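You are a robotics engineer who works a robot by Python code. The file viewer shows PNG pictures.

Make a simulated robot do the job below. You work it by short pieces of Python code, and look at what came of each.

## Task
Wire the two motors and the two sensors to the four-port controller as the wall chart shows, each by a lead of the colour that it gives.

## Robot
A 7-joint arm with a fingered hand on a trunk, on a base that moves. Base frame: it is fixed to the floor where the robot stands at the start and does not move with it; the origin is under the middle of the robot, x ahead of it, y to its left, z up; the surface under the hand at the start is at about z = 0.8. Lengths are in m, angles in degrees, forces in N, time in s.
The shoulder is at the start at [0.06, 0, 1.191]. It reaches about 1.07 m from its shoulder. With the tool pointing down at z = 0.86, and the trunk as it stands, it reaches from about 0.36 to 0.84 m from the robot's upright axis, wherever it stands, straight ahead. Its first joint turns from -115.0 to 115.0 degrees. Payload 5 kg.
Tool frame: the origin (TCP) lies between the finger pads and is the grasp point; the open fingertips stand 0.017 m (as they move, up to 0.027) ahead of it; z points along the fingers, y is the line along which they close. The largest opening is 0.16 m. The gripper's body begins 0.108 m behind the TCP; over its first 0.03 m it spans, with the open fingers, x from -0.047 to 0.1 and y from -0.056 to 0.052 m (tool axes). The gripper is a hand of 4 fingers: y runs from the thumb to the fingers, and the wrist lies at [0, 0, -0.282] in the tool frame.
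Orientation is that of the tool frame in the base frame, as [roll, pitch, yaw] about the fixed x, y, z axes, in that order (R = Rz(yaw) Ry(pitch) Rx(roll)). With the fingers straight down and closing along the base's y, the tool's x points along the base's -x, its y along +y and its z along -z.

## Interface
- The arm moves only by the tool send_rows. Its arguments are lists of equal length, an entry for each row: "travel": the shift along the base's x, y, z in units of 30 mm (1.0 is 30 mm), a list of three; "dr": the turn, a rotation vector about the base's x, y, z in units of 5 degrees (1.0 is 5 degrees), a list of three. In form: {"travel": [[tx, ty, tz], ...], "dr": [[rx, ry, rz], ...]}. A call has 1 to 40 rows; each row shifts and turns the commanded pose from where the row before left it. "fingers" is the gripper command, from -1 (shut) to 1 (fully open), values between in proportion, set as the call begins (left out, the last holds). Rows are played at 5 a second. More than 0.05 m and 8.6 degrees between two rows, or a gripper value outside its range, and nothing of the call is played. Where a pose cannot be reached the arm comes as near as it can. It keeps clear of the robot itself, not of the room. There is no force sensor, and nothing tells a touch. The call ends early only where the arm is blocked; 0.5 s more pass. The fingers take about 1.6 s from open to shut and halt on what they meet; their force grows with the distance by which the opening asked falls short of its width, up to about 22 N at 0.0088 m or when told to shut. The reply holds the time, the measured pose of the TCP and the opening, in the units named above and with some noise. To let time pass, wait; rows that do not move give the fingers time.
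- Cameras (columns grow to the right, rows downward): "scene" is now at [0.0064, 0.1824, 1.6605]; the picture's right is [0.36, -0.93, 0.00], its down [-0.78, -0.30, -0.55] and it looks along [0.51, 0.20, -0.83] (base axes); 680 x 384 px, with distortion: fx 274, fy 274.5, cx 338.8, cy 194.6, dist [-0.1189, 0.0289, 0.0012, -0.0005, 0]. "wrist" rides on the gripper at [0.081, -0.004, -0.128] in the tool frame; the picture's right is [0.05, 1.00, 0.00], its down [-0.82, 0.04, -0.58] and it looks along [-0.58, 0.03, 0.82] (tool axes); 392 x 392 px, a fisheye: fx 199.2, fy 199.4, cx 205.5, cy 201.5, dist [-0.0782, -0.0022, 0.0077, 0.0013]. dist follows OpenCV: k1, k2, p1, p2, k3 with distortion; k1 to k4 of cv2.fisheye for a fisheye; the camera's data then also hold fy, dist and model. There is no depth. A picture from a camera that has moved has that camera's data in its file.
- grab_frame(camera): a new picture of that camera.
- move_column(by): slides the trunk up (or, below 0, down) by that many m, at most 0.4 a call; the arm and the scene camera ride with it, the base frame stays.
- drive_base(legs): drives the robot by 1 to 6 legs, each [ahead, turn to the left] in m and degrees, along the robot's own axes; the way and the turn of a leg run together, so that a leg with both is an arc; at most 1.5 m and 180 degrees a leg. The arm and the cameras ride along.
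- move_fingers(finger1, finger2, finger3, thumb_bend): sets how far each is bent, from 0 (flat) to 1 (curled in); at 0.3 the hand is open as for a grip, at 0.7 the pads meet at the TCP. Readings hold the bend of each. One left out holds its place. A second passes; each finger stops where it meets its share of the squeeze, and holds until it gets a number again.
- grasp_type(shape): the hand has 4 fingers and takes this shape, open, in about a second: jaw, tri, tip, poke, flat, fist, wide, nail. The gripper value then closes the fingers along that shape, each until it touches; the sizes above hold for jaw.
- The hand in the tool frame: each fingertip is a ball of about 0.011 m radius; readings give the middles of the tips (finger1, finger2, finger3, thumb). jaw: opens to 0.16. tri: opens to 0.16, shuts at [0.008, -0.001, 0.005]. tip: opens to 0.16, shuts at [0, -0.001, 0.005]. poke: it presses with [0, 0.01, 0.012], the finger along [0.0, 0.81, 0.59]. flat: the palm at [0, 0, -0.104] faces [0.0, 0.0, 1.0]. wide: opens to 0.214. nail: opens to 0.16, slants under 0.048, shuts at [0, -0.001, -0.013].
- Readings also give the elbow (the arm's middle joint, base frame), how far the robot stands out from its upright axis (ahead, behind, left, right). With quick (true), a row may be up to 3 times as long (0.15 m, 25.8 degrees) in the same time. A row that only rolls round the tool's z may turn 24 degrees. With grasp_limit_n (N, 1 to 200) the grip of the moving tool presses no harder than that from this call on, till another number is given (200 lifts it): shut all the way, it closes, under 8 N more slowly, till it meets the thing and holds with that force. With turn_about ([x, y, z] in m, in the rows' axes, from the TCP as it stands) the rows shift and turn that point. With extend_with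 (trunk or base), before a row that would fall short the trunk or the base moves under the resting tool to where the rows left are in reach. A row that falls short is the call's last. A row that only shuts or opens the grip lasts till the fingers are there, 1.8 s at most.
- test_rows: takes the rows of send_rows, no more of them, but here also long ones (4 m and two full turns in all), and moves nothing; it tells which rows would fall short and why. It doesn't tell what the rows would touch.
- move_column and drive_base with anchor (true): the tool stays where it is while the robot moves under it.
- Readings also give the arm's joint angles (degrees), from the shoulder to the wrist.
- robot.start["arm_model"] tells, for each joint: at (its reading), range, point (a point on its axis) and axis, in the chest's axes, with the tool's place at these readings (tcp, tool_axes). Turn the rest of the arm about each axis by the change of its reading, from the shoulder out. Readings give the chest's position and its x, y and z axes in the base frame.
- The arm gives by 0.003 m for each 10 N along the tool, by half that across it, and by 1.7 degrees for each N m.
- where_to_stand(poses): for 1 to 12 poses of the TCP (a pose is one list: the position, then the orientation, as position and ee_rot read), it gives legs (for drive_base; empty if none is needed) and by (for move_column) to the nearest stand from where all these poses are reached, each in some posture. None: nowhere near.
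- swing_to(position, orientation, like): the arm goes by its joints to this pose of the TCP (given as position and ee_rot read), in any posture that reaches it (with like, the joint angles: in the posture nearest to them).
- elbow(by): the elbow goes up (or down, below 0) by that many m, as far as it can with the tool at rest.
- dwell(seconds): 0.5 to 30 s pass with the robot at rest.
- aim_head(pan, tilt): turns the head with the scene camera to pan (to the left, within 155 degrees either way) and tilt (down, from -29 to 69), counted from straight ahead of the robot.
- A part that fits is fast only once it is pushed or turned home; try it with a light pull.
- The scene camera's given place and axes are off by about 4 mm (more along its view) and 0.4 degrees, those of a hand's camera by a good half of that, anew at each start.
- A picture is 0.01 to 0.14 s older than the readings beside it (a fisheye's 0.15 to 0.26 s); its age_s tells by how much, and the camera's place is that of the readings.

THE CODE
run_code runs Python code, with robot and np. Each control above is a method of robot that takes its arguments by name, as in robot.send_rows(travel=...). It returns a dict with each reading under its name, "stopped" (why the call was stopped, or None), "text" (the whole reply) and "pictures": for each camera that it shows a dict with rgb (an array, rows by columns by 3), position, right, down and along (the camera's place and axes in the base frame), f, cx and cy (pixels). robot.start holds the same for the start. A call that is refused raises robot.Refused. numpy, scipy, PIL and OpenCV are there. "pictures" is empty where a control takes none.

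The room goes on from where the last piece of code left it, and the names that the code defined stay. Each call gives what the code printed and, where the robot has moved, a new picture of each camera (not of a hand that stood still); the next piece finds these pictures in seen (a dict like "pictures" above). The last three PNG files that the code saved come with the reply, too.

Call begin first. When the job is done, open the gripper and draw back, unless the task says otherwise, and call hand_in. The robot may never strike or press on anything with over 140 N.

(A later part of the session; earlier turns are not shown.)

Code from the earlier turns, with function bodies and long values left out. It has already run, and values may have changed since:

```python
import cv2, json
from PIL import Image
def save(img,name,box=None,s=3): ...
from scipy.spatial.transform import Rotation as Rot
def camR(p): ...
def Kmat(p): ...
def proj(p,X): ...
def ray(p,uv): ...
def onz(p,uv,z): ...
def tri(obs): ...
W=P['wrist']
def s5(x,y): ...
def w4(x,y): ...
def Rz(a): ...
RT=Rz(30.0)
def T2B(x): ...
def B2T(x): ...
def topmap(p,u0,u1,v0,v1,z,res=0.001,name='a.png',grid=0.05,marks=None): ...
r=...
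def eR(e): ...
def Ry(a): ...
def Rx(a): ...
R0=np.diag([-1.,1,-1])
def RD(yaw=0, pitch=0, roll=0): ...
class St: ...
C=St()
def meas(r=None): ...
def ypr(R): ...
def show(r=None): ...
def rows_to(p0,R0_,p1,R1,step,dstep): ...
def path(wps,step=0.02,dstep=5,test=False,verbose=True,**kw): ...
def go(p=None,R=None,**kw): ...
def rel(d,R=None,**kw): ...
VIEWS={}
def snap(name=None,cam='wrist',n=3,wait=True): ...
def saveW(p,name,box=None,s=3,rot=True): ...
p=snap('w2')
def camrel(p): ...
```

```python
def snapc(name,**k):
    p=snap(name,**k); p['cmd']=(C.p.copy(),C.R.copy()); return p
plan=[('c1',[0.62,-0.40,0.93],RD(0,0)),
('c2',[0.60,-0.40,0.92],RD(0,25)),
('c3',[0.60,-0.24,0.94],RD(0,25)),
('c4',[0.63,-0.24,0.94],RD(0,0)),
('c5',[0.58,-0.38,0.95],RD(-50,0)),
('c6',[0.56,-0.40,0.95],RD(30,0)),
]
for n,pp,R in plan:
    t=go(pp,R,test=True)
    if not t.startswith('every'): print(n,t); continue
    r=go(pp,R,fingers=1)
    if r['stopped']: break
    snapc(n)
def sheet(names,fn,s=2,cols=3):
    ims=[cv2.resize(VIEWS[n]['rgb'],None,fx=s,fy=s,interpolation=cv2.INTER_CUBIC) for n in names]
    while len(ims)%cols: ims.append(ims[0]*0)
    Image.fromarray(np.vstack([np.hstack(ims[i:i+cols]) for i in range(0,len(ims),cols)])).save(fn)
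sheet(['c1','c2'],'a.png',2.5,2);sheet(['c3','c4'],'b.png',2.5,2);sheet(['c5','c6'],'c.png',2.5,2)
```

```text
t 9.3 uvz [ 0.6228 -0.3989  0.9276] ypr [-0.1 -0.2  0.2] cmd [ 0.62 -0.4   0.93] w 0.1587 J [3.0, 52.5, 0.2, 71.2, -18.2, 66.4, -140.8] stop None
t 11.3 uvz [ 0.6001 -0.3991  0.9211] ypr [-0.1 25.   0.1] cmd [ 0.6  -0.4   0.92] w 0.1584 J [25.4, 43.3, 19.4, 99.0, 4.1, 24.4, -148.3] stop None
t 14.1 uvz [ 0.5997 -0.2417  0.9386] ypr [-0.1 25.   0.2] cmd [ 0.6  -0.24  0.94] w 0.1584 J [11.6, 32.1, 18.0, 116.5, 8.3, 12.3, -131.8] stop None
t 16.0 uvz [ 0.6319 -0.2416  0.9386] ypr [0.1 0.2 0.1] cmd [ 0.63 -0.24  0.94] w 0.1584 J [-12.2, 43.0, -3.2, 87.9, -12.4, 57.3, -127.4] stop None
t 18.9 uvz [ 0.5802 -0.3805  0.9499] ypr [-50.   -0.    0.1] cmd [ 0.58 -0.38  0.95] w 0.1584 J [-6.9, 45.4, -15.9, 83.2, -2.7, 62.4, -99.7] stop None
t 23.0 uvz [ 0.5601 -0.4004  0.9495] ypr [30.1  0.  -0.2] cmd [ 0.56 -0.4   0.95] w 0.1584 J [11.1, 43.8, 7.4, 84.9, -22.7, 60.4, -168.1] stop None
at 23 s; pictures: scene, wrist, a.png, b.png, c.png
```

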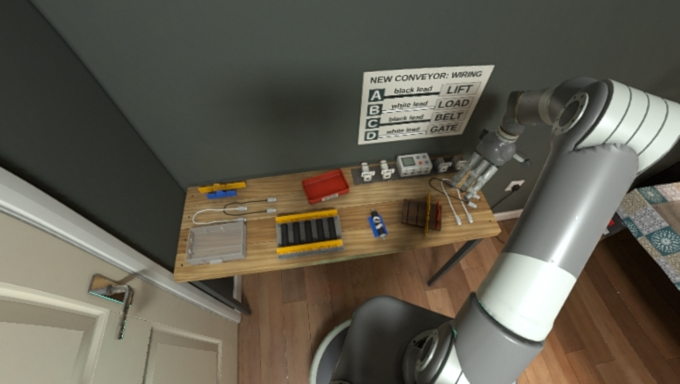

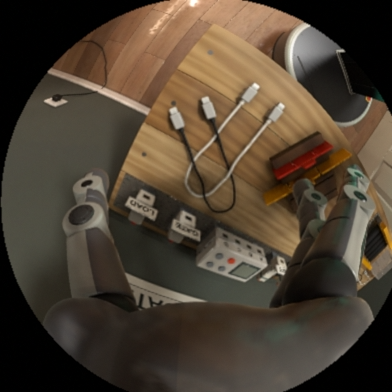

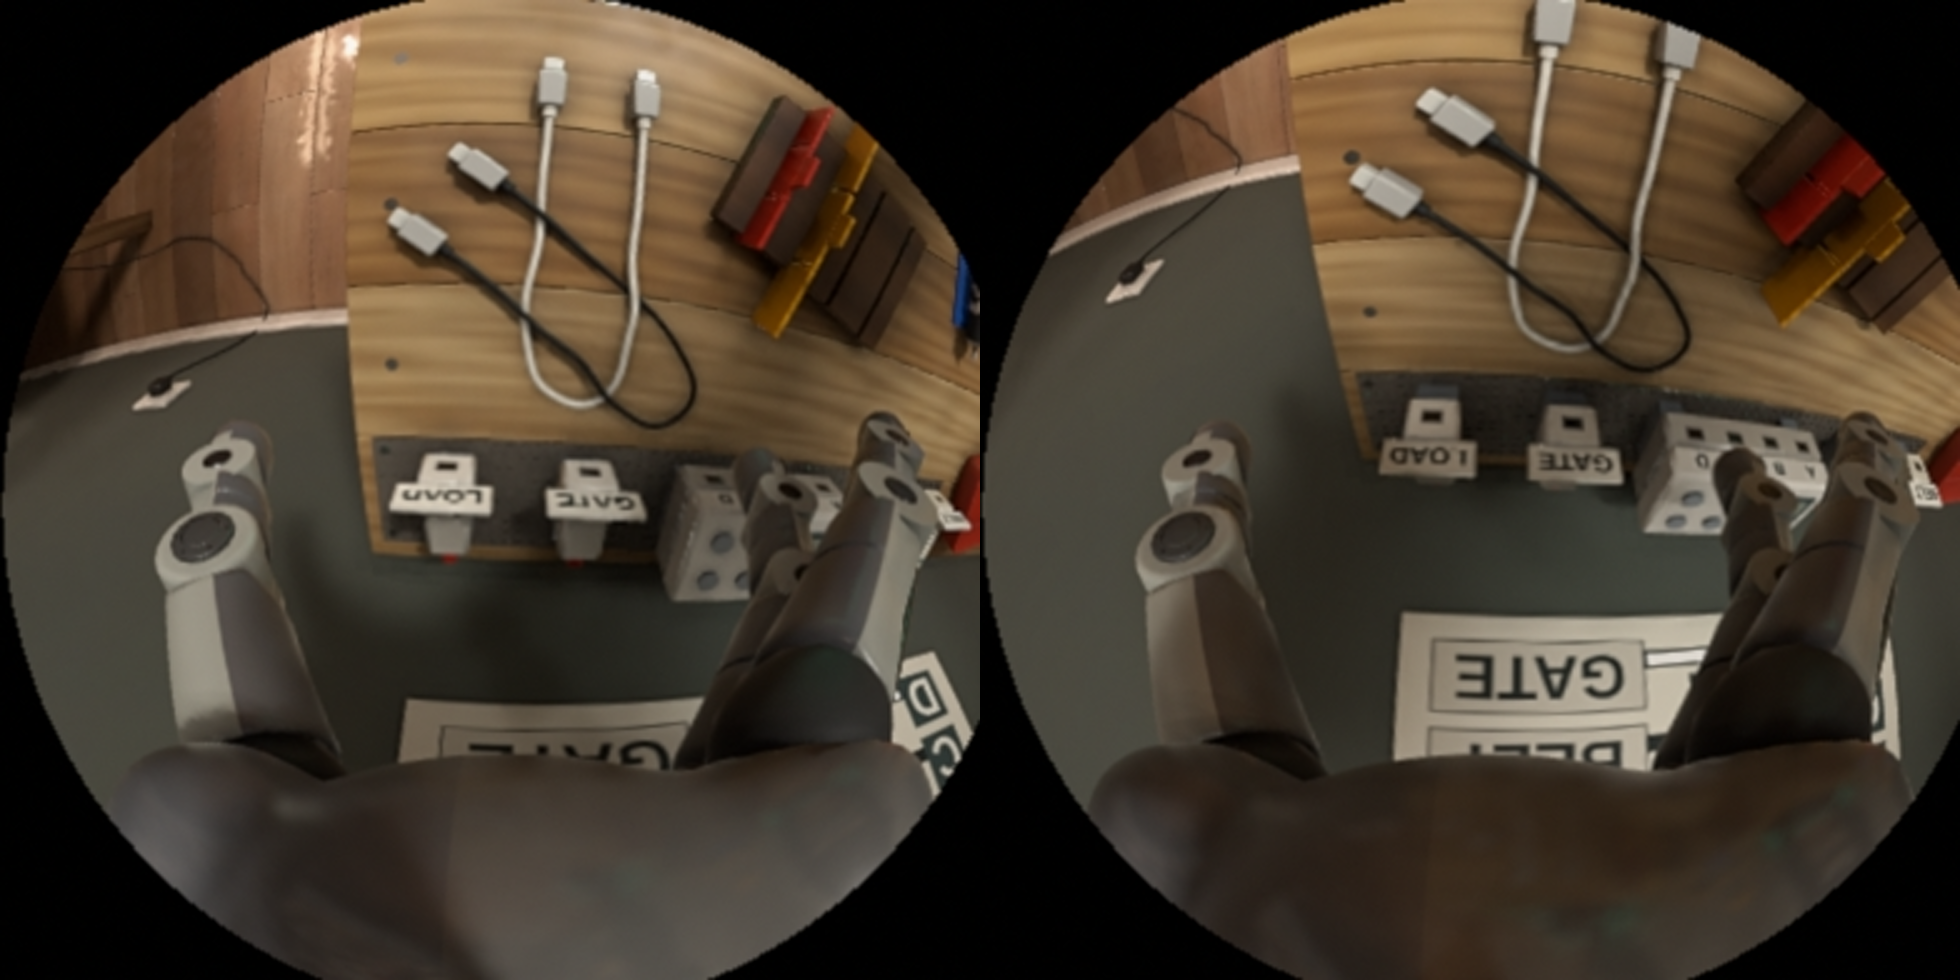

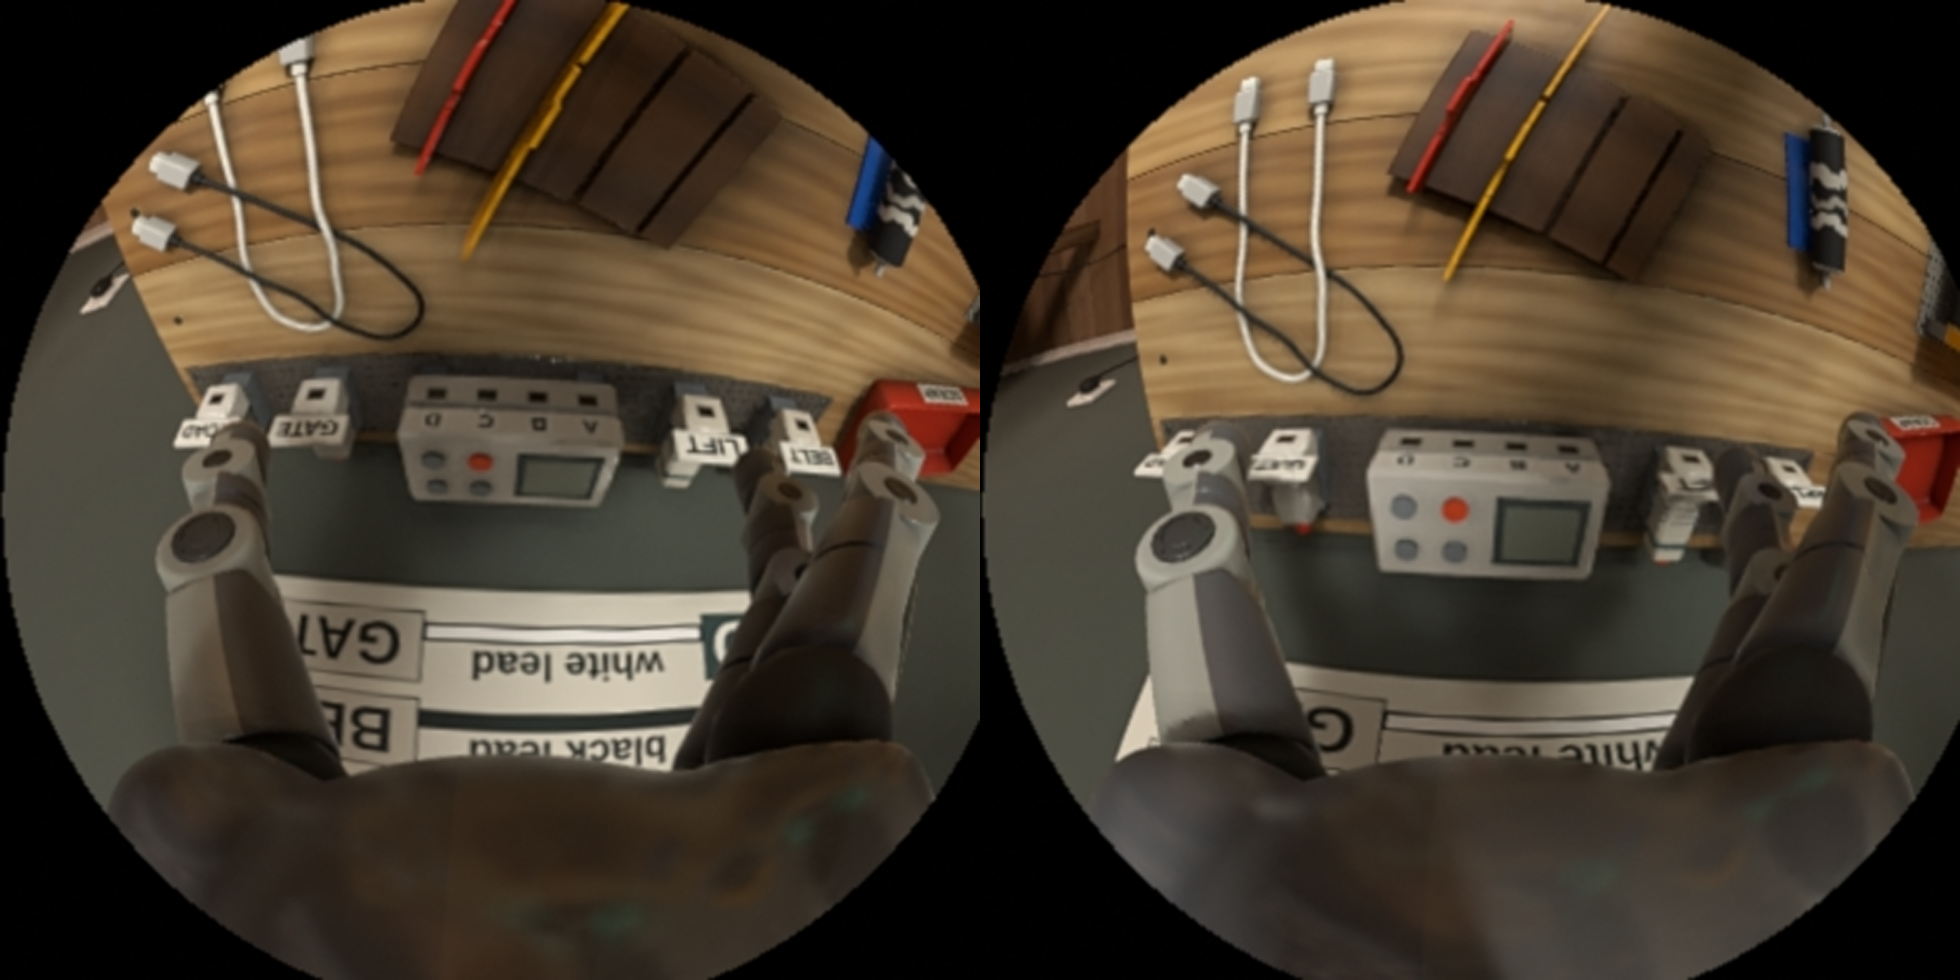

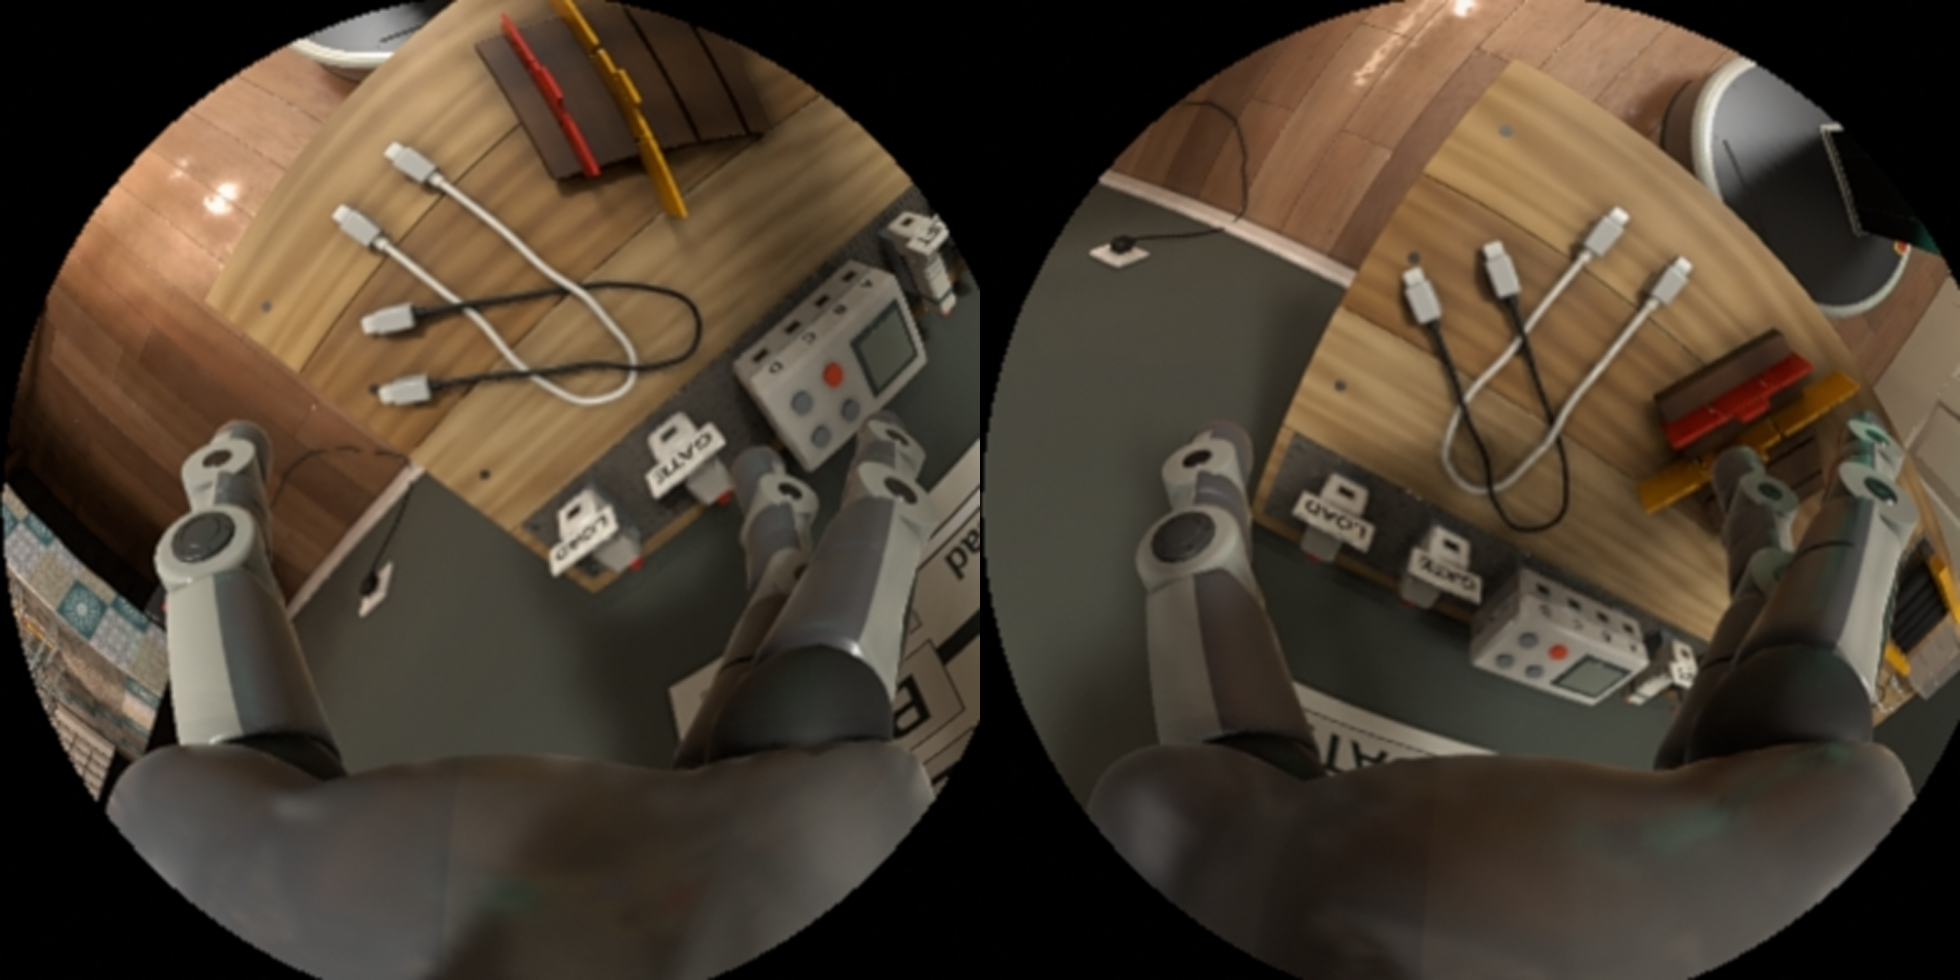

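```python
def q25(x,y): return np.array([((x%980)+.5)/2.5-.5,(y+.5)/2.5-.5])
V=VIEWS
init={
's1':[('c1',401,58),('c5',266,306),('c6',1505,131)],
's3':[('c1',391,364),('c2',1369,312),('c3',178,320),('c4',1163,359),('c5',484,474),('c6',1340,385)],
'LOAD':[('c1',446,466),('c2',1432,416),('c3',217,398),('c5',580,509),('c6',1346,492)],
'GATE':[('c1',589,471),('c2',1573,423),('c3',316,394),('c4',1284,439),('c5',671,434),('c6',1451,546)],
'D':[('c1',715,479),('c2',1696,433),('c3',435,393),('c4',1411,441),('c5',760,355),('c6',1544,590)],
'C':[('c2',1734,438),('c3',487,393),('c4',1463,442),('c5',792,327),('c6',1575,604)],
'B':[('c2',1770,442),('c3',538,396),('c4',1516,446),('c5',821,301),('c6',1603,617)],
'A':[('c2',1802,446),('c3',588,400),('c4',1567,450),('c5',848,276),('c6',1630,629)],
'LIFT':[('c3',705,411),('c4',1690,458),('c5',906,221)],
'BELT':[('c3',801,425),('c4',1789,470),('c2',1918,470)],
'red':[('c3',481,462),('c4',1455,510),('c5',833,375),('c6',1558,652)],
'g1':[('c1',721,541),('c2',1691,498),('c3',433,460),('c4',1403,507),('c5',801,402),('c6',1528,640)],
}
F={}
for k,o in init.items():
    X,res=tri([(V[n],q25(x,y)) for n,x,y in o]); F[k]=X
    print(k,B2T(X),[tuple(r) for r in np.array(res).tolist()])
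```

```text
s1 [ 0.4445 -0.465   0.7928] [(0.4, 0.0), (1.3, 1.7), (1.9, -1.7)]
s3 [ 0.631  -0.4651  0.799 ] [(0.2, -0.5), (0.1, -0.5), (0.2, -0.2), (0.2, -0.2), (0.5, 2.6), (1.3, -0.8)]
LOAD [ 0.6769 -0.43    0.8325] [(0.7, -0.2), (0.3, -0.4), (1.3, -0.3), (-1.6, 3.3), (1.4, -0.5)]
GATE [ 0.6753 -0.3553  0.8352] [(0.2, 0.1), (0.0, 0.2), (0.5, -0.1), (1.0, -0.1), (-1.2, 3.0), (1.6, -0.7)]
D [ 0.6748 -0.2823  0.8356] [(-0.3, -0.4), (0.1, 0.4), (1.3, -0.1), (0.1, -0.3), (-0.4, 2.9), (1.5, -0.7)]
C [ 0.6755 -0.2543  0.8344] [(0.6, -0.1), (0.7, 0.1), (0.3, 0.1), (-0.5, 2.8), (1.2, -0.8)]
B [ 0.6762 -0.2261  0.834 ] [(0.3, 0.1), (0.7, -0.0), (0.3, -0.2), (-0.1, 2.6), (1.1, -0.8)]
A [ 0.6759 -0.1982  0.8347] [(0.4, 0.5), (0.6, -0.2), (0.6, -0.6), (-0.0, 2.6), (0.8, -0.8)]
LIFT [ 0.6701 -0.1296  0.8416] [(0.7, 0.6), (0.2, -1.5), (0.1, 1.2)]
BELT [ 0.6764 -0.0525  0.8371] [(0.4, 0.7), (-0.5, -0.1), (0.1, -0.4)]
red [ 0.6968 -0.256   0.8656] [(0.7, -0.3), (0.5, -0.3), (-0.5, 3.0), (1.5, -0.4)]
g1 [ 0.6964 -0.2825  0.8654] [(-0.2, 0.1), (0.7, 0.2), (0.8, -0.4), (0.4, -0.4), (-0.5, 3.4), (1.4, -0.7)]
at 23 s; pictures: none, as the robot has not moved
```

```python
from scipy import ndimage as ndi
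from scipy.optimize import least_squares
def blob(p,uv,rad=6,kind='dark',up=8):
    u,v=uv
    xs=u+np.arange(-rad*up,rad*up+1)/up; ys=v+np.arange(-rad*up,rad*up+1)/up
    X,Y=np.meshgrid(xs,ys)
    im=cv2.remap(p['rgb'].astype(np.float32),X.astype(np.float32),Y.astype(np.float32),cv2.INTER_CUBIC)
    if kind=='dark': g=-im.mean(2)
    elif kind=='screw': g=-(im[...,0]-im[...,2])
    elif kind=='red': g=im[...,0]-im[...,1]
    c=rad*up; w=2*up
    sub=g[c-w:c+w+1,c-w:c+w+1]; iy,ix=np.unravel_index(sub.argmax(),sub.shape); iy+=c-w; ix+=c-w
    pk=g[iy,ix]; bg=np.percentile(g,35); th=(pk+bg)/2
    lab,_=ndi.label(g>th); m=lab==lab[iy,ix]
    if m[0].any() or m[-1].any() or m[:,0].any() or m[:,-1].any(): return None
    wgt=np.clip(g-th,0,(pk-th)*0.4)*m
    return np.array([(X*wgt).sum(),(Y*wgt).sum()])/wgt.sum()
OBS=[]
for k,o in init.items():
    for n,x,y in o:
        kind={'s':'screw','r':'red'}.get(k[0],'dark')
        b=blob(V[n],q25(x,y),rad=8 if k in('red','g1') else 7,kind=kind)
        if b is None: print('fail',k,n); continue
        OBS.append((k,n,b))
for n in ['w0','w1','w2']:
    for k in ['s1','s3','LOAD','GATE','D','red','g1']:
        if (n,k)==('w2','s3'): continue
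        kind={'s':'screw','r':'red'}.get(k[0],'dark')
        b=blob(V[n],proj(V[n],F[k])[0],rad=7,kind=kind)
        if b is None: print('fail',k,n); continue
        OBS.append((k,n,b))
def corr(p,x,mode='cam'):
    q=dict(p)
    Rc=camR(p); pos=p['position']
    if mode=='tcp':
        R=eR(p['read']['ee_rot']); t=np.array(p['read']['position']); pos=t+R@CT0; Rc=R@CR0
    if mode=='cmd':
        t,R=p['cmd']; pos=t+R@CT0; Rc=R@CR0
    R2=Rc@Rot.from_rotvec(x[:3]).as_matrix()
    q['position']=pos+Rc@x[3:6]; q['right'],q['down'],q['along']=R2.T
    return q
CT0=np.mean([camrel(V[n])[0] for n in V],0); CR0=Rot.from_matrix([camrel(V[n])[1] for n in V]).mean().as_matrix()
print(CT0)
V['w0']['cmd']=(np.array([0.5163,-0.0797,1.1027]),R0); V['w1']['cmd']=(T2B([0.56,-0.37,1.0]),RT@R0); V['w2']['cmd']=(T2B([0.55,-0.37,0.93]),RT@R0)
def BA(OBS,mode='cam',verbose=True):
    keys=sorted({o[0] for o in OBS}); names=sorted({o[1] for o in OBS})
    def res(x):
        Q={n:corr(V[n],x[:6],mode) for n in names}
        out=[proj(Q[n],x[6+3*keys.index(k):9+3*keys.index(k)])[0]-b for k,n,b in OBS]
        return np.r_[np.ravel(out),x[3:6]/0.003*0.3]
    x0=np.r_[np.zeros(6),np.ravel([F[k] for k in keys])]
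    s=least_squares(res,x0,loss='soft_l1',f_scale=0.4,x_scale=0.001)
    e=s.fun[:-3].reshape(-1,2)
    print(mode,'rot deg',np.degrees(s.x[:3]),'t mm',s.x[3:6]*1000,'rms',np.sqrt((e**2).mean()),'med',np.median(np.abs(e)))
    G={k:s.x[6+3*i:9+3*i] for i,k in enumerate(keys)}
    if verbose:
        for k in keys: print(' ',k,B2T(G[k]))
        for n in names: print(' ',n,np.round(np.mean([e[i] for i,o in enumerate(OBS) if o[1]==n],0),2))
    return s.x[:6],G,e
for mode in ['cam','tcp','cmd']:
    x,G,e=BA(OBS,mode)
```

```text
[ 0.081  -0.0037 -0.1282]
cam rot deg [-0.1817  0.0702  0.1735] t mm [4.5804 1.798  0.953 ] rms 0.22935496904707192 med 0.1501095122789522
  A [ 0.6786 -0.1938  0.8362]
  B [ 0.6784 -0.2218  0.8361]
  BELT [ 0.6791 -0.0458  0.8369]
  C [ 0.6781 -0.2498  0.8361]
  D [ 0.6778 -0.2776  0.8366]
  GATE [ 0.6773 -0.3505  0.8366]
  LIFT [ 0.679  -0.1209  0.8364]
  LOAD [ 0.6766 -0.4253  0.8367]
  g1 [ 0.6992 -0.2776  0.8654]
  red [ 0.6981 -0.2519  0.8686]
  s1 [ 0.4484 -0.4588  0.7988]
  s3 [ 0.6333 -0.4599  0.8001]
  c1 [-0.14 -0.23]
  c2 [-0.07 -0.01]
  c3 [0.26 0.03]
  c4 [-0.2   0.03]
  c5 [0.16 0.01]
  c6 [0.24 0.29]
  w0 [-0.11  0.03]
  w1 [-0.19 -0.11]
  w2 [-0.18 -0.21]
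tcp rot deg [-0.0501  0.2775  0.2352] t mm [3.1858 3.7751 1.8924] rms 0.24284017660219184 med 0.14496095513946727
  A [ 0.6788 -0.1947  0.8387]
  B [ 0.6787 -0.2225  0.8384]
  BELT [ 0.6794 -0.0474  0.8396]
  C [ 0.6785 -0.2502  0.8382]
  D [ 0.6786 -0.2782  0.8379]
  GATE [ 0.6783 -0.3507  0.8374]
  LIFT [ 0.6796 -0.1219  0.8384]
  LOAD [ 0.6779 -0.4254  0.8372]
  g1 [ 0.6997 -0.2783  0.8667]
  red [ 0.6988 -0.2526  0.8699]
  s1 [ 0.4502 -0.459   0.8001]
  s3 [ 0.6348 -0.4601  0.8004]
  c1 [ 0.13 -0.01]
  c2 [-0.26 -0.08]
  c3 [-0.04  0.01]
  c4 [ 0.16 -0.1 ]
  c5 [-0.1   0.14]
  c6 [-0.08  0.24]
  w0 [ 0.15 -0.1 ]
  w1 [ 0.03 -0.38]
  w2 [-0.01  0.26]
cmd rot deg [0.2037 0.4013 0.5123] t mm [ 0.8479  7.0131 -0.5092] rms 0.48399946493155493 med 0.29871073612148535
  A [ 0.6805 -0.1939  0.8398]
  B [ 0.6803 -0.2222  0.8396]
  BELT [ 0.6811 -0.044   0.8407]
  C [ 0.68   -0.2504  0.8394]
  D [ 0.6795 -0.2788  0.8394]
  GATE [ 0.6788 -0.3521  0.8391]
  LIFT [ 0.6808 -0.1206  0.8408]
  LOAD [ 0.678  -0.4271  0.8392]
  g1 [ 0.7012 -0.279   0.8683]
  red [ 0.6996 -0.2531  0.8727]
  s1 [ 0.4494 -0.46    0.8034]
  s3 [ 0.634  -0.4619  0.8025]
  c1 [1.31 0.6 ]
  c2 [0.11 0.42]
  c3 [-0.28 -0.4 ]
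  c4 [0.17 0.54]
  c5 [-0.15 -0.09]
  c6 [-0.02 -0.33]
  w0 [0.26 0.14]
  w1 [-0.   -0.12]
  w2 [-0.54 -0.47]
at 23 s; pictures: none, as the robot has not moved
```

```python
XC,G,e=BA(OBS,'cam',False)
go([0.52,-0.37,1.0],RD(0,0))
def grip(f,n=3,**kw):
    C.last=robot.send_rows(travel=[[0,0,0]]*n,dr=[[0,0,0]]*n,fingers=float(f),**kw); r=C.last
    print('f',f,'w',r['grip_width'],'bend',r['bend'],'tips',r['fingertips'],r['stopped'] or '')
    return r
for f in [0,-0.4,-0.6,-0.7,-0.8,-0.9,-1]:
    grip(f,5,grasp_limit_n=10)
    if f in(-0.6,-0.8,-1): snapc('nail%g'%f)
C.last=robot.grasp_type(shape='tip')
for f in [0.5,0,-0.4,-0.6,-0.7,-0.8,-0.9,-1]:
    grip(f,5)
    if f in(-0.6,-0.8,-1): snapc('tip%g'%f)
def crops(names,fn,box,s=5,cols=1):
    ims=[cv2.resize(V[n]['rgb'][box[1]:box[3],box[0]:box[2]],None,fx=s,fy=s,interpolation=cv2.INTER_CUBIC) for n in names]
    while len(ims)%cols: ims.append(ims[0]*0)
    Image.fromarray(np.vstack([np.hstack(ims[i:i+cols]) for i in range(0,len(ims),cols)])).save(fn)
crops(['nail-0.6','nail-0.8'],'a.png',(60,140,380,310),4)
crops(['tip-0.6','tip-0.8'],'b.png',(60,140,380,310),4)
crops(['nail-1','tip-1'],'c.png',(60,140,380,310),4)
```

```text
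cam rot deg [-0.1817  0.0702  0.1735] t mm [4.5804 1.798  0.953 ] rms 0.22935496904707192 med 0.1501095122789522
t 25.1 uvz [ 0.5204 -0.3714  0.9991] ypr [-0.2 -0.  -0.1] cmd [ 0.52 -0.37  1.  ] w 0.1584 J [7.2, 33.2, 1.5, 94.9, -17.5, 60.7, -141.3] stop None
f 0 w 0.0797 bend [0.02, 0.5, 0.02, 0.5] tips [[0.03, 0.1231, -0.013], [0.0006, 0.0505, 0.0063], [-0.0302, 0.1229, -0.0129], [-0.0001, -0.0525, 0.0044]] 
f -0.4 w 0.0483 bend [0.04, 0.62, 0.01, 0.45] tips [[0.0303, 0.1193, -0.0107], [-0.0002, 0.0338, -0.0118], [-0.03, 0.1254, -0.0153], [0.0005, -0.037, -0.014]] 
f -0.6 w 0.0318 bend [0.01, 0.67, 0.02, 0.52] tips [[0.0298, 0.1248, -0.0151], [0.0, 0.0261, -0.0112], [-0.0296, 0.1244, -0.0138], [0.0002, -0.0283, -0.0137]] 
f -0.7 w 0.0233 bend [0.01, 0.7, 0.02, 0.54] tips [[0.03, 0.1241, -0.0137], [-0.0004, 0.0219, -0.0128], [-0.0306, 0.1238, -0.0156], [0.0004, -0.0247, -0.0134]] 
f -0.8 w 0.0158 bend [0.01, 0.71, 0.02, 0.57] tips [[0.03, 0.1241, -0.0137], [-0.0001, 0.0191, -0.0122], [-0.0303, 0.1235, -0.0136], [0.0002, -0.0202, -0.0141]] 
f -0.9 w 0.0089 bend [0.03, 0.73, 0.03, 0.59] tips [[0.0309, 0.1207, -0.0118], [-0.0005, 0.0146, -0.0115], [-0.0305, 0.1218, -0.0121], [0.0003, -0.018, -0.014]] 
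f -1 w 0.0 bend [0.19, 0.76, 0.19, 0.86] tips [[0.0304, 0.103, 0.0016], [0.0, 0.0076, -0.0117], [-0.0299, 0.1046, -0.0003], [-0.0004, -0.011, -0.0143]] 
f 0.5 w 0.1202 bend [0.01, 0.4, 0.01, 0.4] tips [[0.0296, 0.1247, -0.015], [0.0001, 0.0705, 0.0061], [-0.0301, 0.1252, -0.0152], [0.0001, -0.0718, 0.0049]] 
f 0 w 0.0799 bend [0.01, 0.5, 0.02, 0.5] tips [[0.0294, 0.1243, -0.0141], [-0.0001, 0.0495, 0.0063], [-0.03, 0.1244, -0.0154], [0.0001, -0.0523, 0.004]] 
f -0.4 w 0.0482 bend [0.01, 0.58, 0.02, 0.58] tips [[0.0296, 0.1246, -0.0152], [0.0001, 0.0335, 0.0059], [-0.03, 0.1244, -0.0154], [0.0006, -0.0369, 0.0041]] 
f -0.6 w 0.0327 bend [0.01, 0.62, 0.02, 0.62] tips [[0.0296, 0.1246, -0.0152], [-0.0001, 0.0269, 0.0065], [-0.0302, 0.1248, -0.0148], [0.0, -0.0292, 0.004]] 
f -0.7 w 0.0247 bend [0.02, 0.64, 0.01, 0.64] tips [[0.0301, 0.1241, -0.0137], [-0.0002, 0.0224, 0.0059], [-0.0302, 0.1248, -0.0148], [0.0003, -0.0252, 0.0045]] 
f -0.8 w 0.0156 bend [0.02, 0.66, 0.02, 0.66] tips [[0.0298, 0.1227, -0.0127], [-0.0001, 0.0182, 0.0057], [-0.0302, 0.1248, -0.0148], [0.0002, -0.0202, 0.0044]] 
f -0.9 w 0.0091 bend [0.02, 0.68, 0.02, 0.68] tips [[0.0301, 0.1248, -0.015], [0.0007, 0.0154, 0.0063], [-0.0304, 0.1241, -0.0154], [-0.0005, -0.0155, 0.004]] 
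f -1 w 0.0 bend [0.2, 0.71, 0.19, 0.7] tips [[0.0298, 0.1043, 0.0], [0.0004, 0.0086, 0.006], [-0.0302, 0.105, 0.0], [0.0005, -0.009, 0.0035]]
at 59 s; pictures: scene, wrist, a.png, b.png, c.png
```

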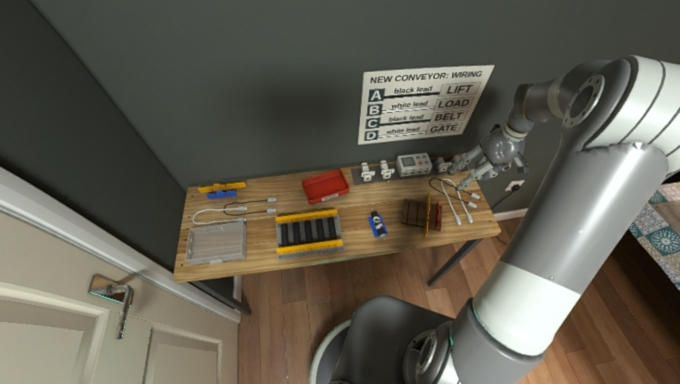

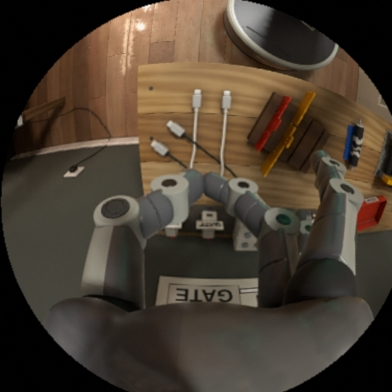

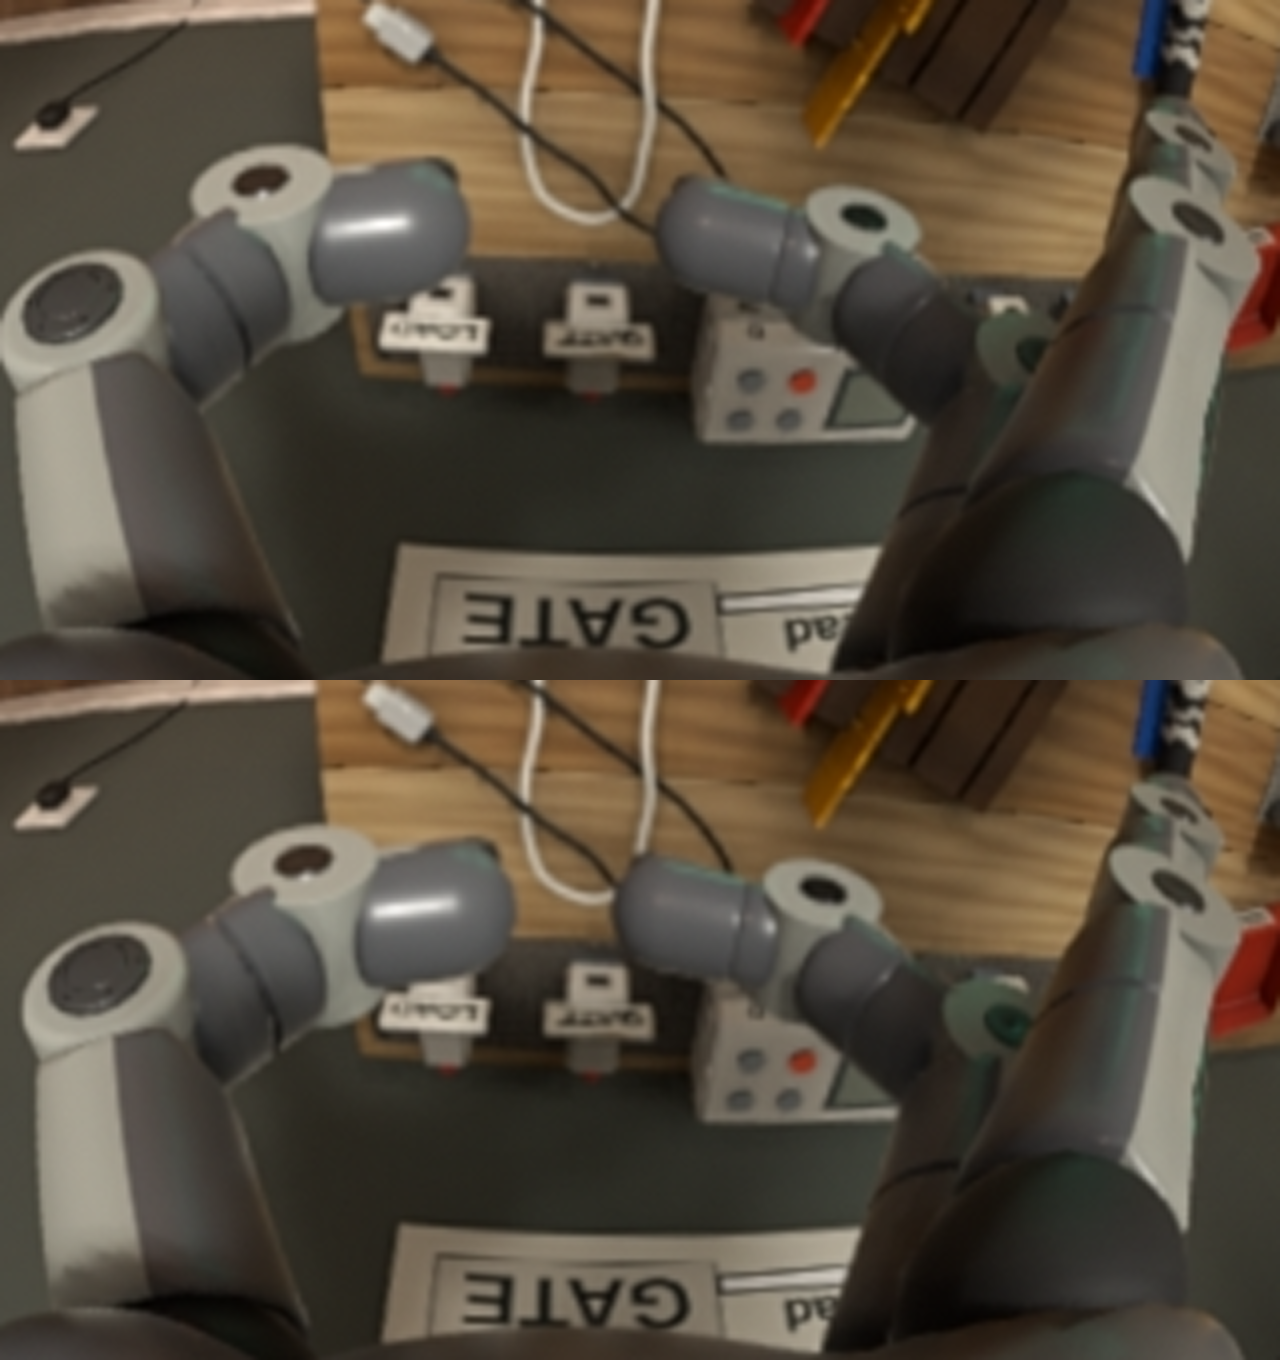

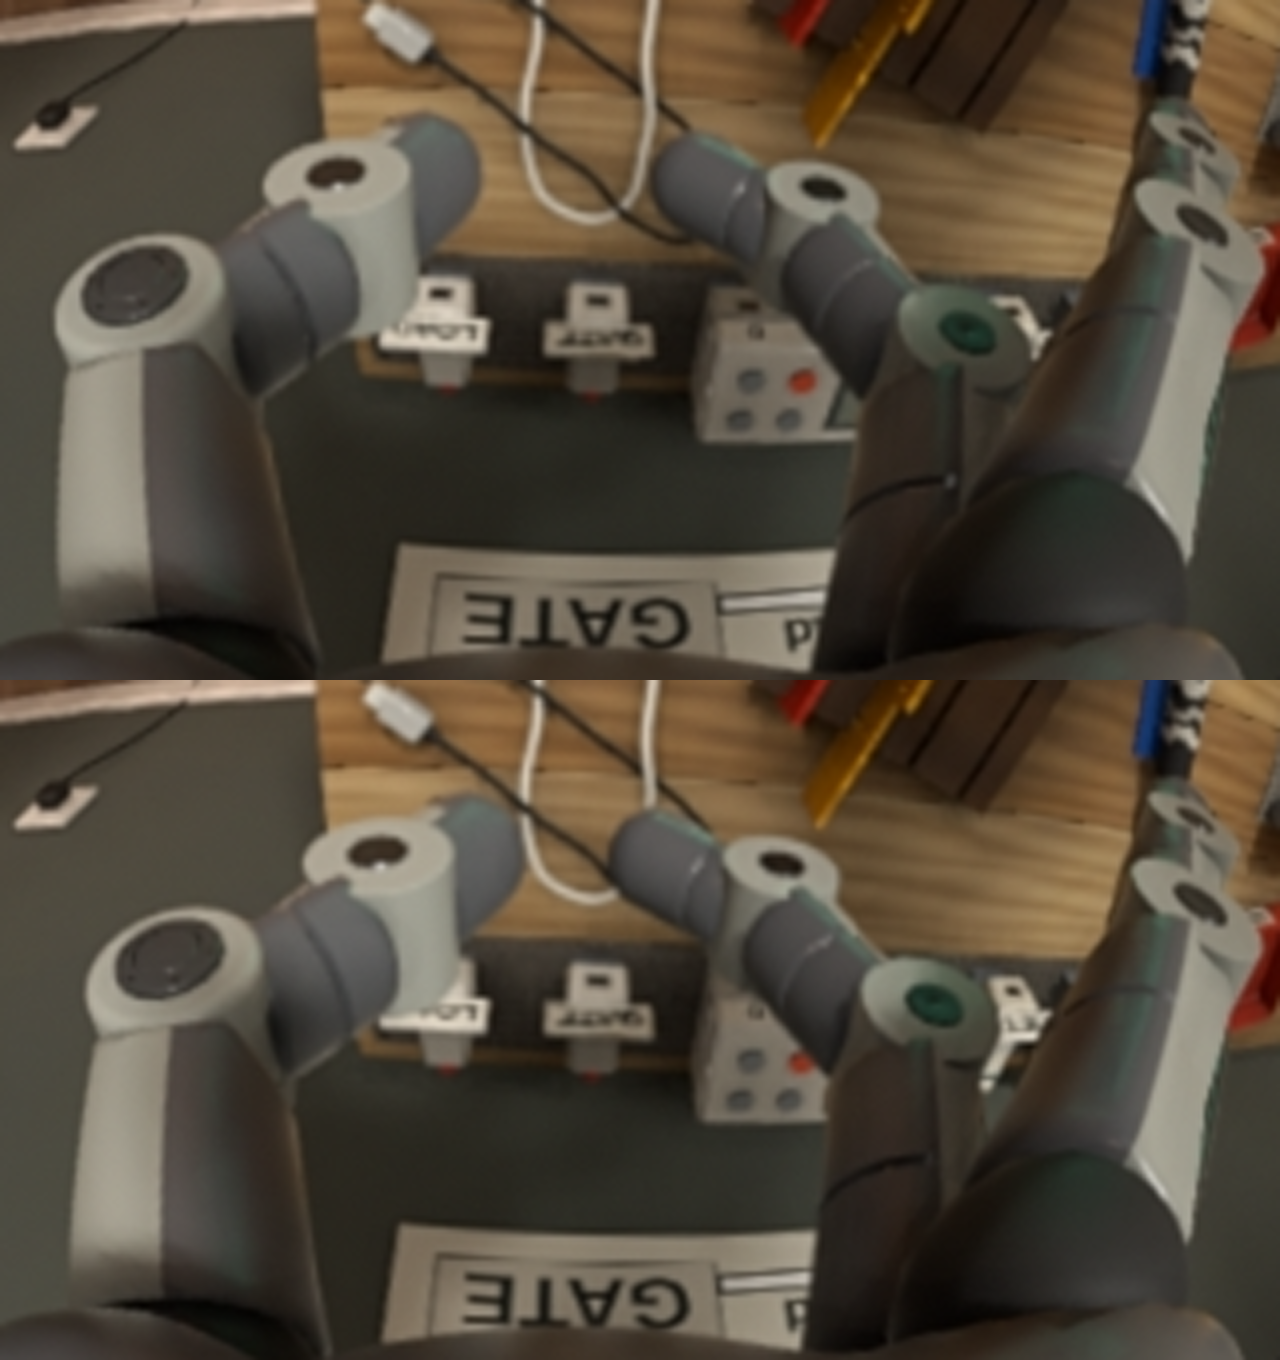

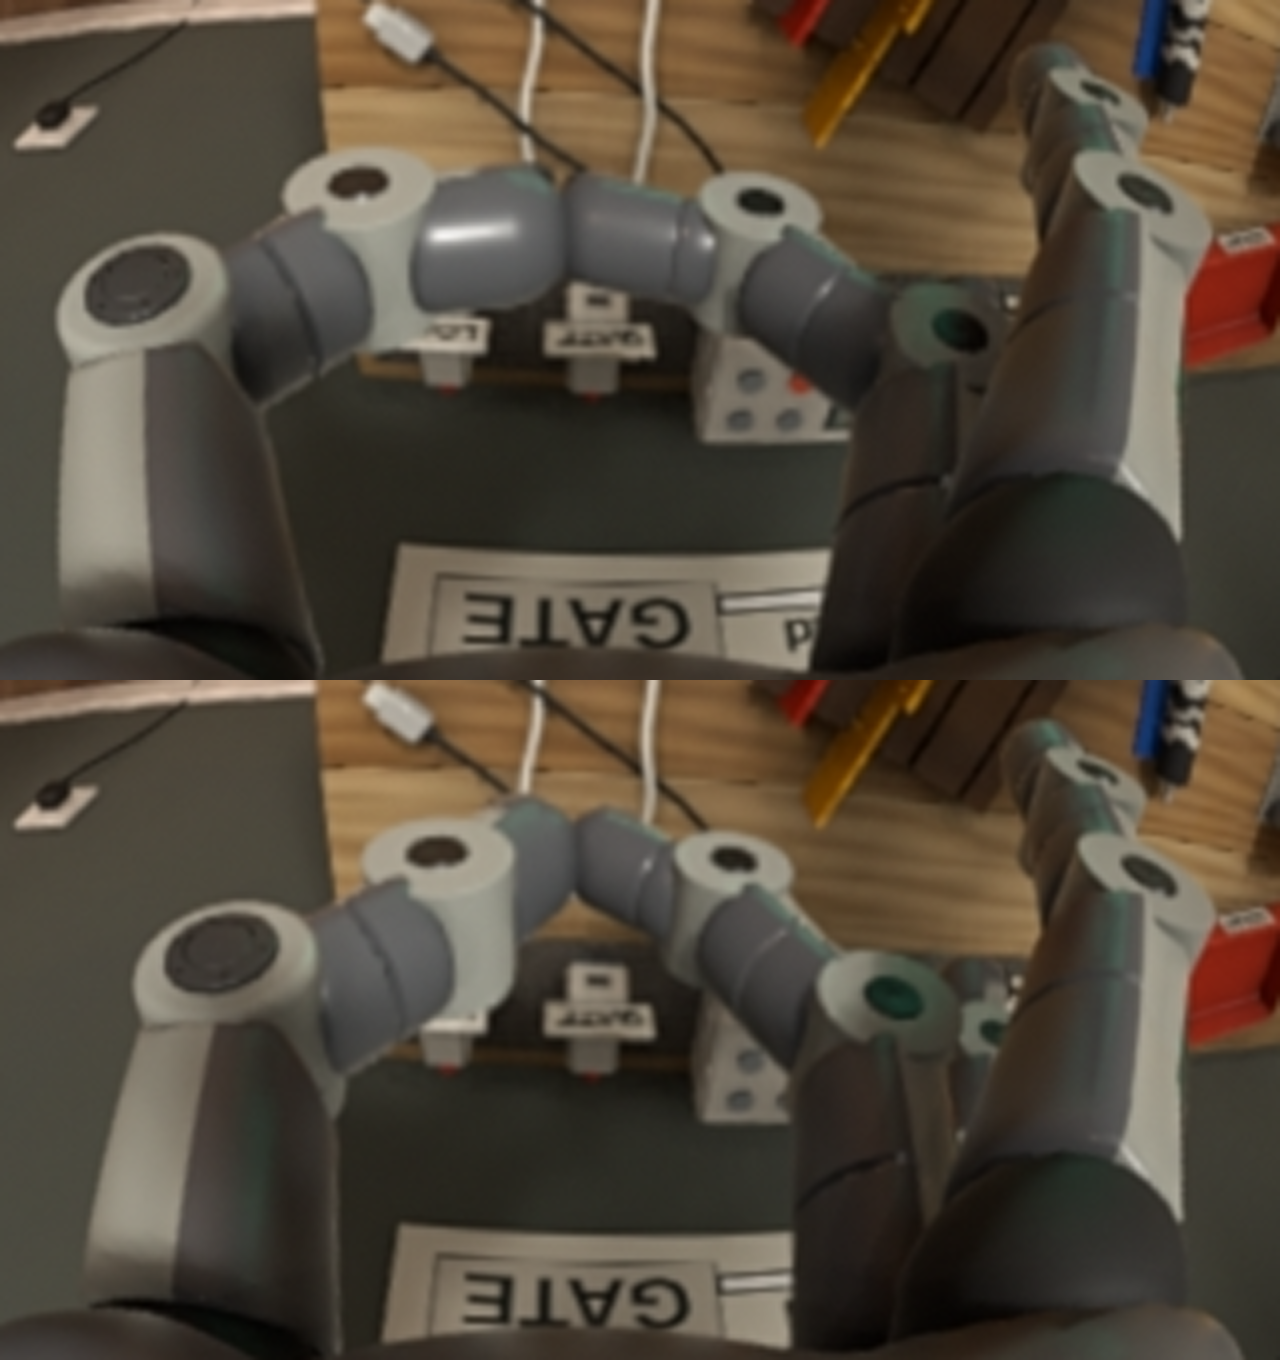

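```python
def Q(n): return corr(V[n] if isinstance(n,str) else n,XC)
def triq(o):
    X,res=tri([(Q(n),q25(x,y)) for n,x,y in o]); return B2T(X),np.array(res).tolist()
print('yellow far top',triq([('c4',1447,279),('c3',465,258),('c1',779,336),('c5',686,214)]))
print('red far top',triq([('c4',1411,191),('c3',419,173),('c1',762,250),('c5',598,175)]))
print('stand corner R far',triq([('c4',1390,174),('c3',392,138),('c1',713,212),('c5',560,179)]))
print('stand corner L far',triq([('c4',1636,277),('c3',668,246),('c1',868,345),('c5',766,134)]))
print('ctrl top back R',triq([('c4',1378,570),('c3',417,500),('c5',810,470),('c6',1472,663)]))
print('ctrl top front R',triq([('c4',1367,470),('c3',399,434),('c5',737,371)]))
print('ctrl top front L',triq([('c4',1607,478),('c3',621,446),('c5',898,282)]))
print('label top GATE L',triq([('c1',645,521),('c2',1622,485),('c5',725,441),('c6',1479,603)]))
print('label top GATE R',triq([('c1',545,514),('c2',1526,478),('c5',655,494),('c6',1407,573)]))
grip(1,3)
go([0.54,-0.385,0.90],RD(0,25)); snapc('d1')
go([0.56,-0.385,0.87],RD(0,35)); snapc('d2')
saveW(V['d1'],'a.png');saveW(V['d2'],'b.png')
```

```text
yellow far top (array([ 0.5891, -0.2596,  0.8364]), [[-0.2, -0.7], [0.5, 1.0], [-0.7, -0.3], [0.2, -0.3]])
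red far top (array([ 0.5454, -0.2779,  0.8353]), [[-0.3, 0.1], [0.1, 0.9], [-1.0, -0.7], [0.5, -1.0]])
stand corner R far (array([ 0.5338, -0.2933,  0.8093]), [[-0.2, -0.1], [0.8, -0.1], [0.7, 1.6], [-2.0, -0.1]])
stand corner L far (array([ 0.5864, -0.1643,  0.8067]), [[-1.9, 0.9], [-0.5, -0.9], [-0.5, 0.8], [0.7, -2.4]])
ctrl top back R (array([ 0.7439, -0.2945,  0.8659]), [[0.7, -0.2], [-0.8, -0.9], [0.4, 0.5], [0.1, 0.4]])
ctrl top front R (array([ 0.6664, -0.2945,  0.8708]), [[-1.2, -6.3], [-1.5, -2.3], [7.3, 4.6]])
ctrl top front L (array([ 0.6802, -0.1779,  0.8667]), [[-0.3, 2.6], [-0.1, 0.2], [-1.4, -2.1]])
label top GATE L (array([ 0.6821, -0.3264,  0.8707]), [[0.0, -0.8], [-0.4, -0.4], [0.3, 0.4], [0.1, 0.6]])
label top GATE R (array([ 0.6823, -0.3749,  0.8691]), [[0.4, 0.1], [0.5, -0.3], [0.2, 1.4], [0.3, -0.9]])
f 1 w 0.1595 bend [0.02, 0.3, 0.02, 0.3] tips [[0.0293, 0.1243, -0.0142], [0.0003, 0.0899, 0.0061], [-0.0304, 0.1238, -0.016], [0.0001, -0.0933, 0.004]] 
t 62.0 uvz [ 0.5376 -0.3829  0.8988] ypr [ 0.1 24.8 -0.3] cmd [ 0.54  -0.385  0.9  ] w 0.1595 J [32.4, 40.7, 22.7, 110.3, 8.5, 16.3, -153.1] stop None
t 63.3 uvz [ 0.5568 -0.3842  0.8715] ypr [ 0.  34.5 -0.1] cmd [ 0.56  -0.385  0.87 ] w 0.1595 J [46.4, 51.2, 37.0, 112.0, 5.7, 2.6, -153.4] stop None
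at 64 s; pictures: scene, wrist, a.png, b.png
```

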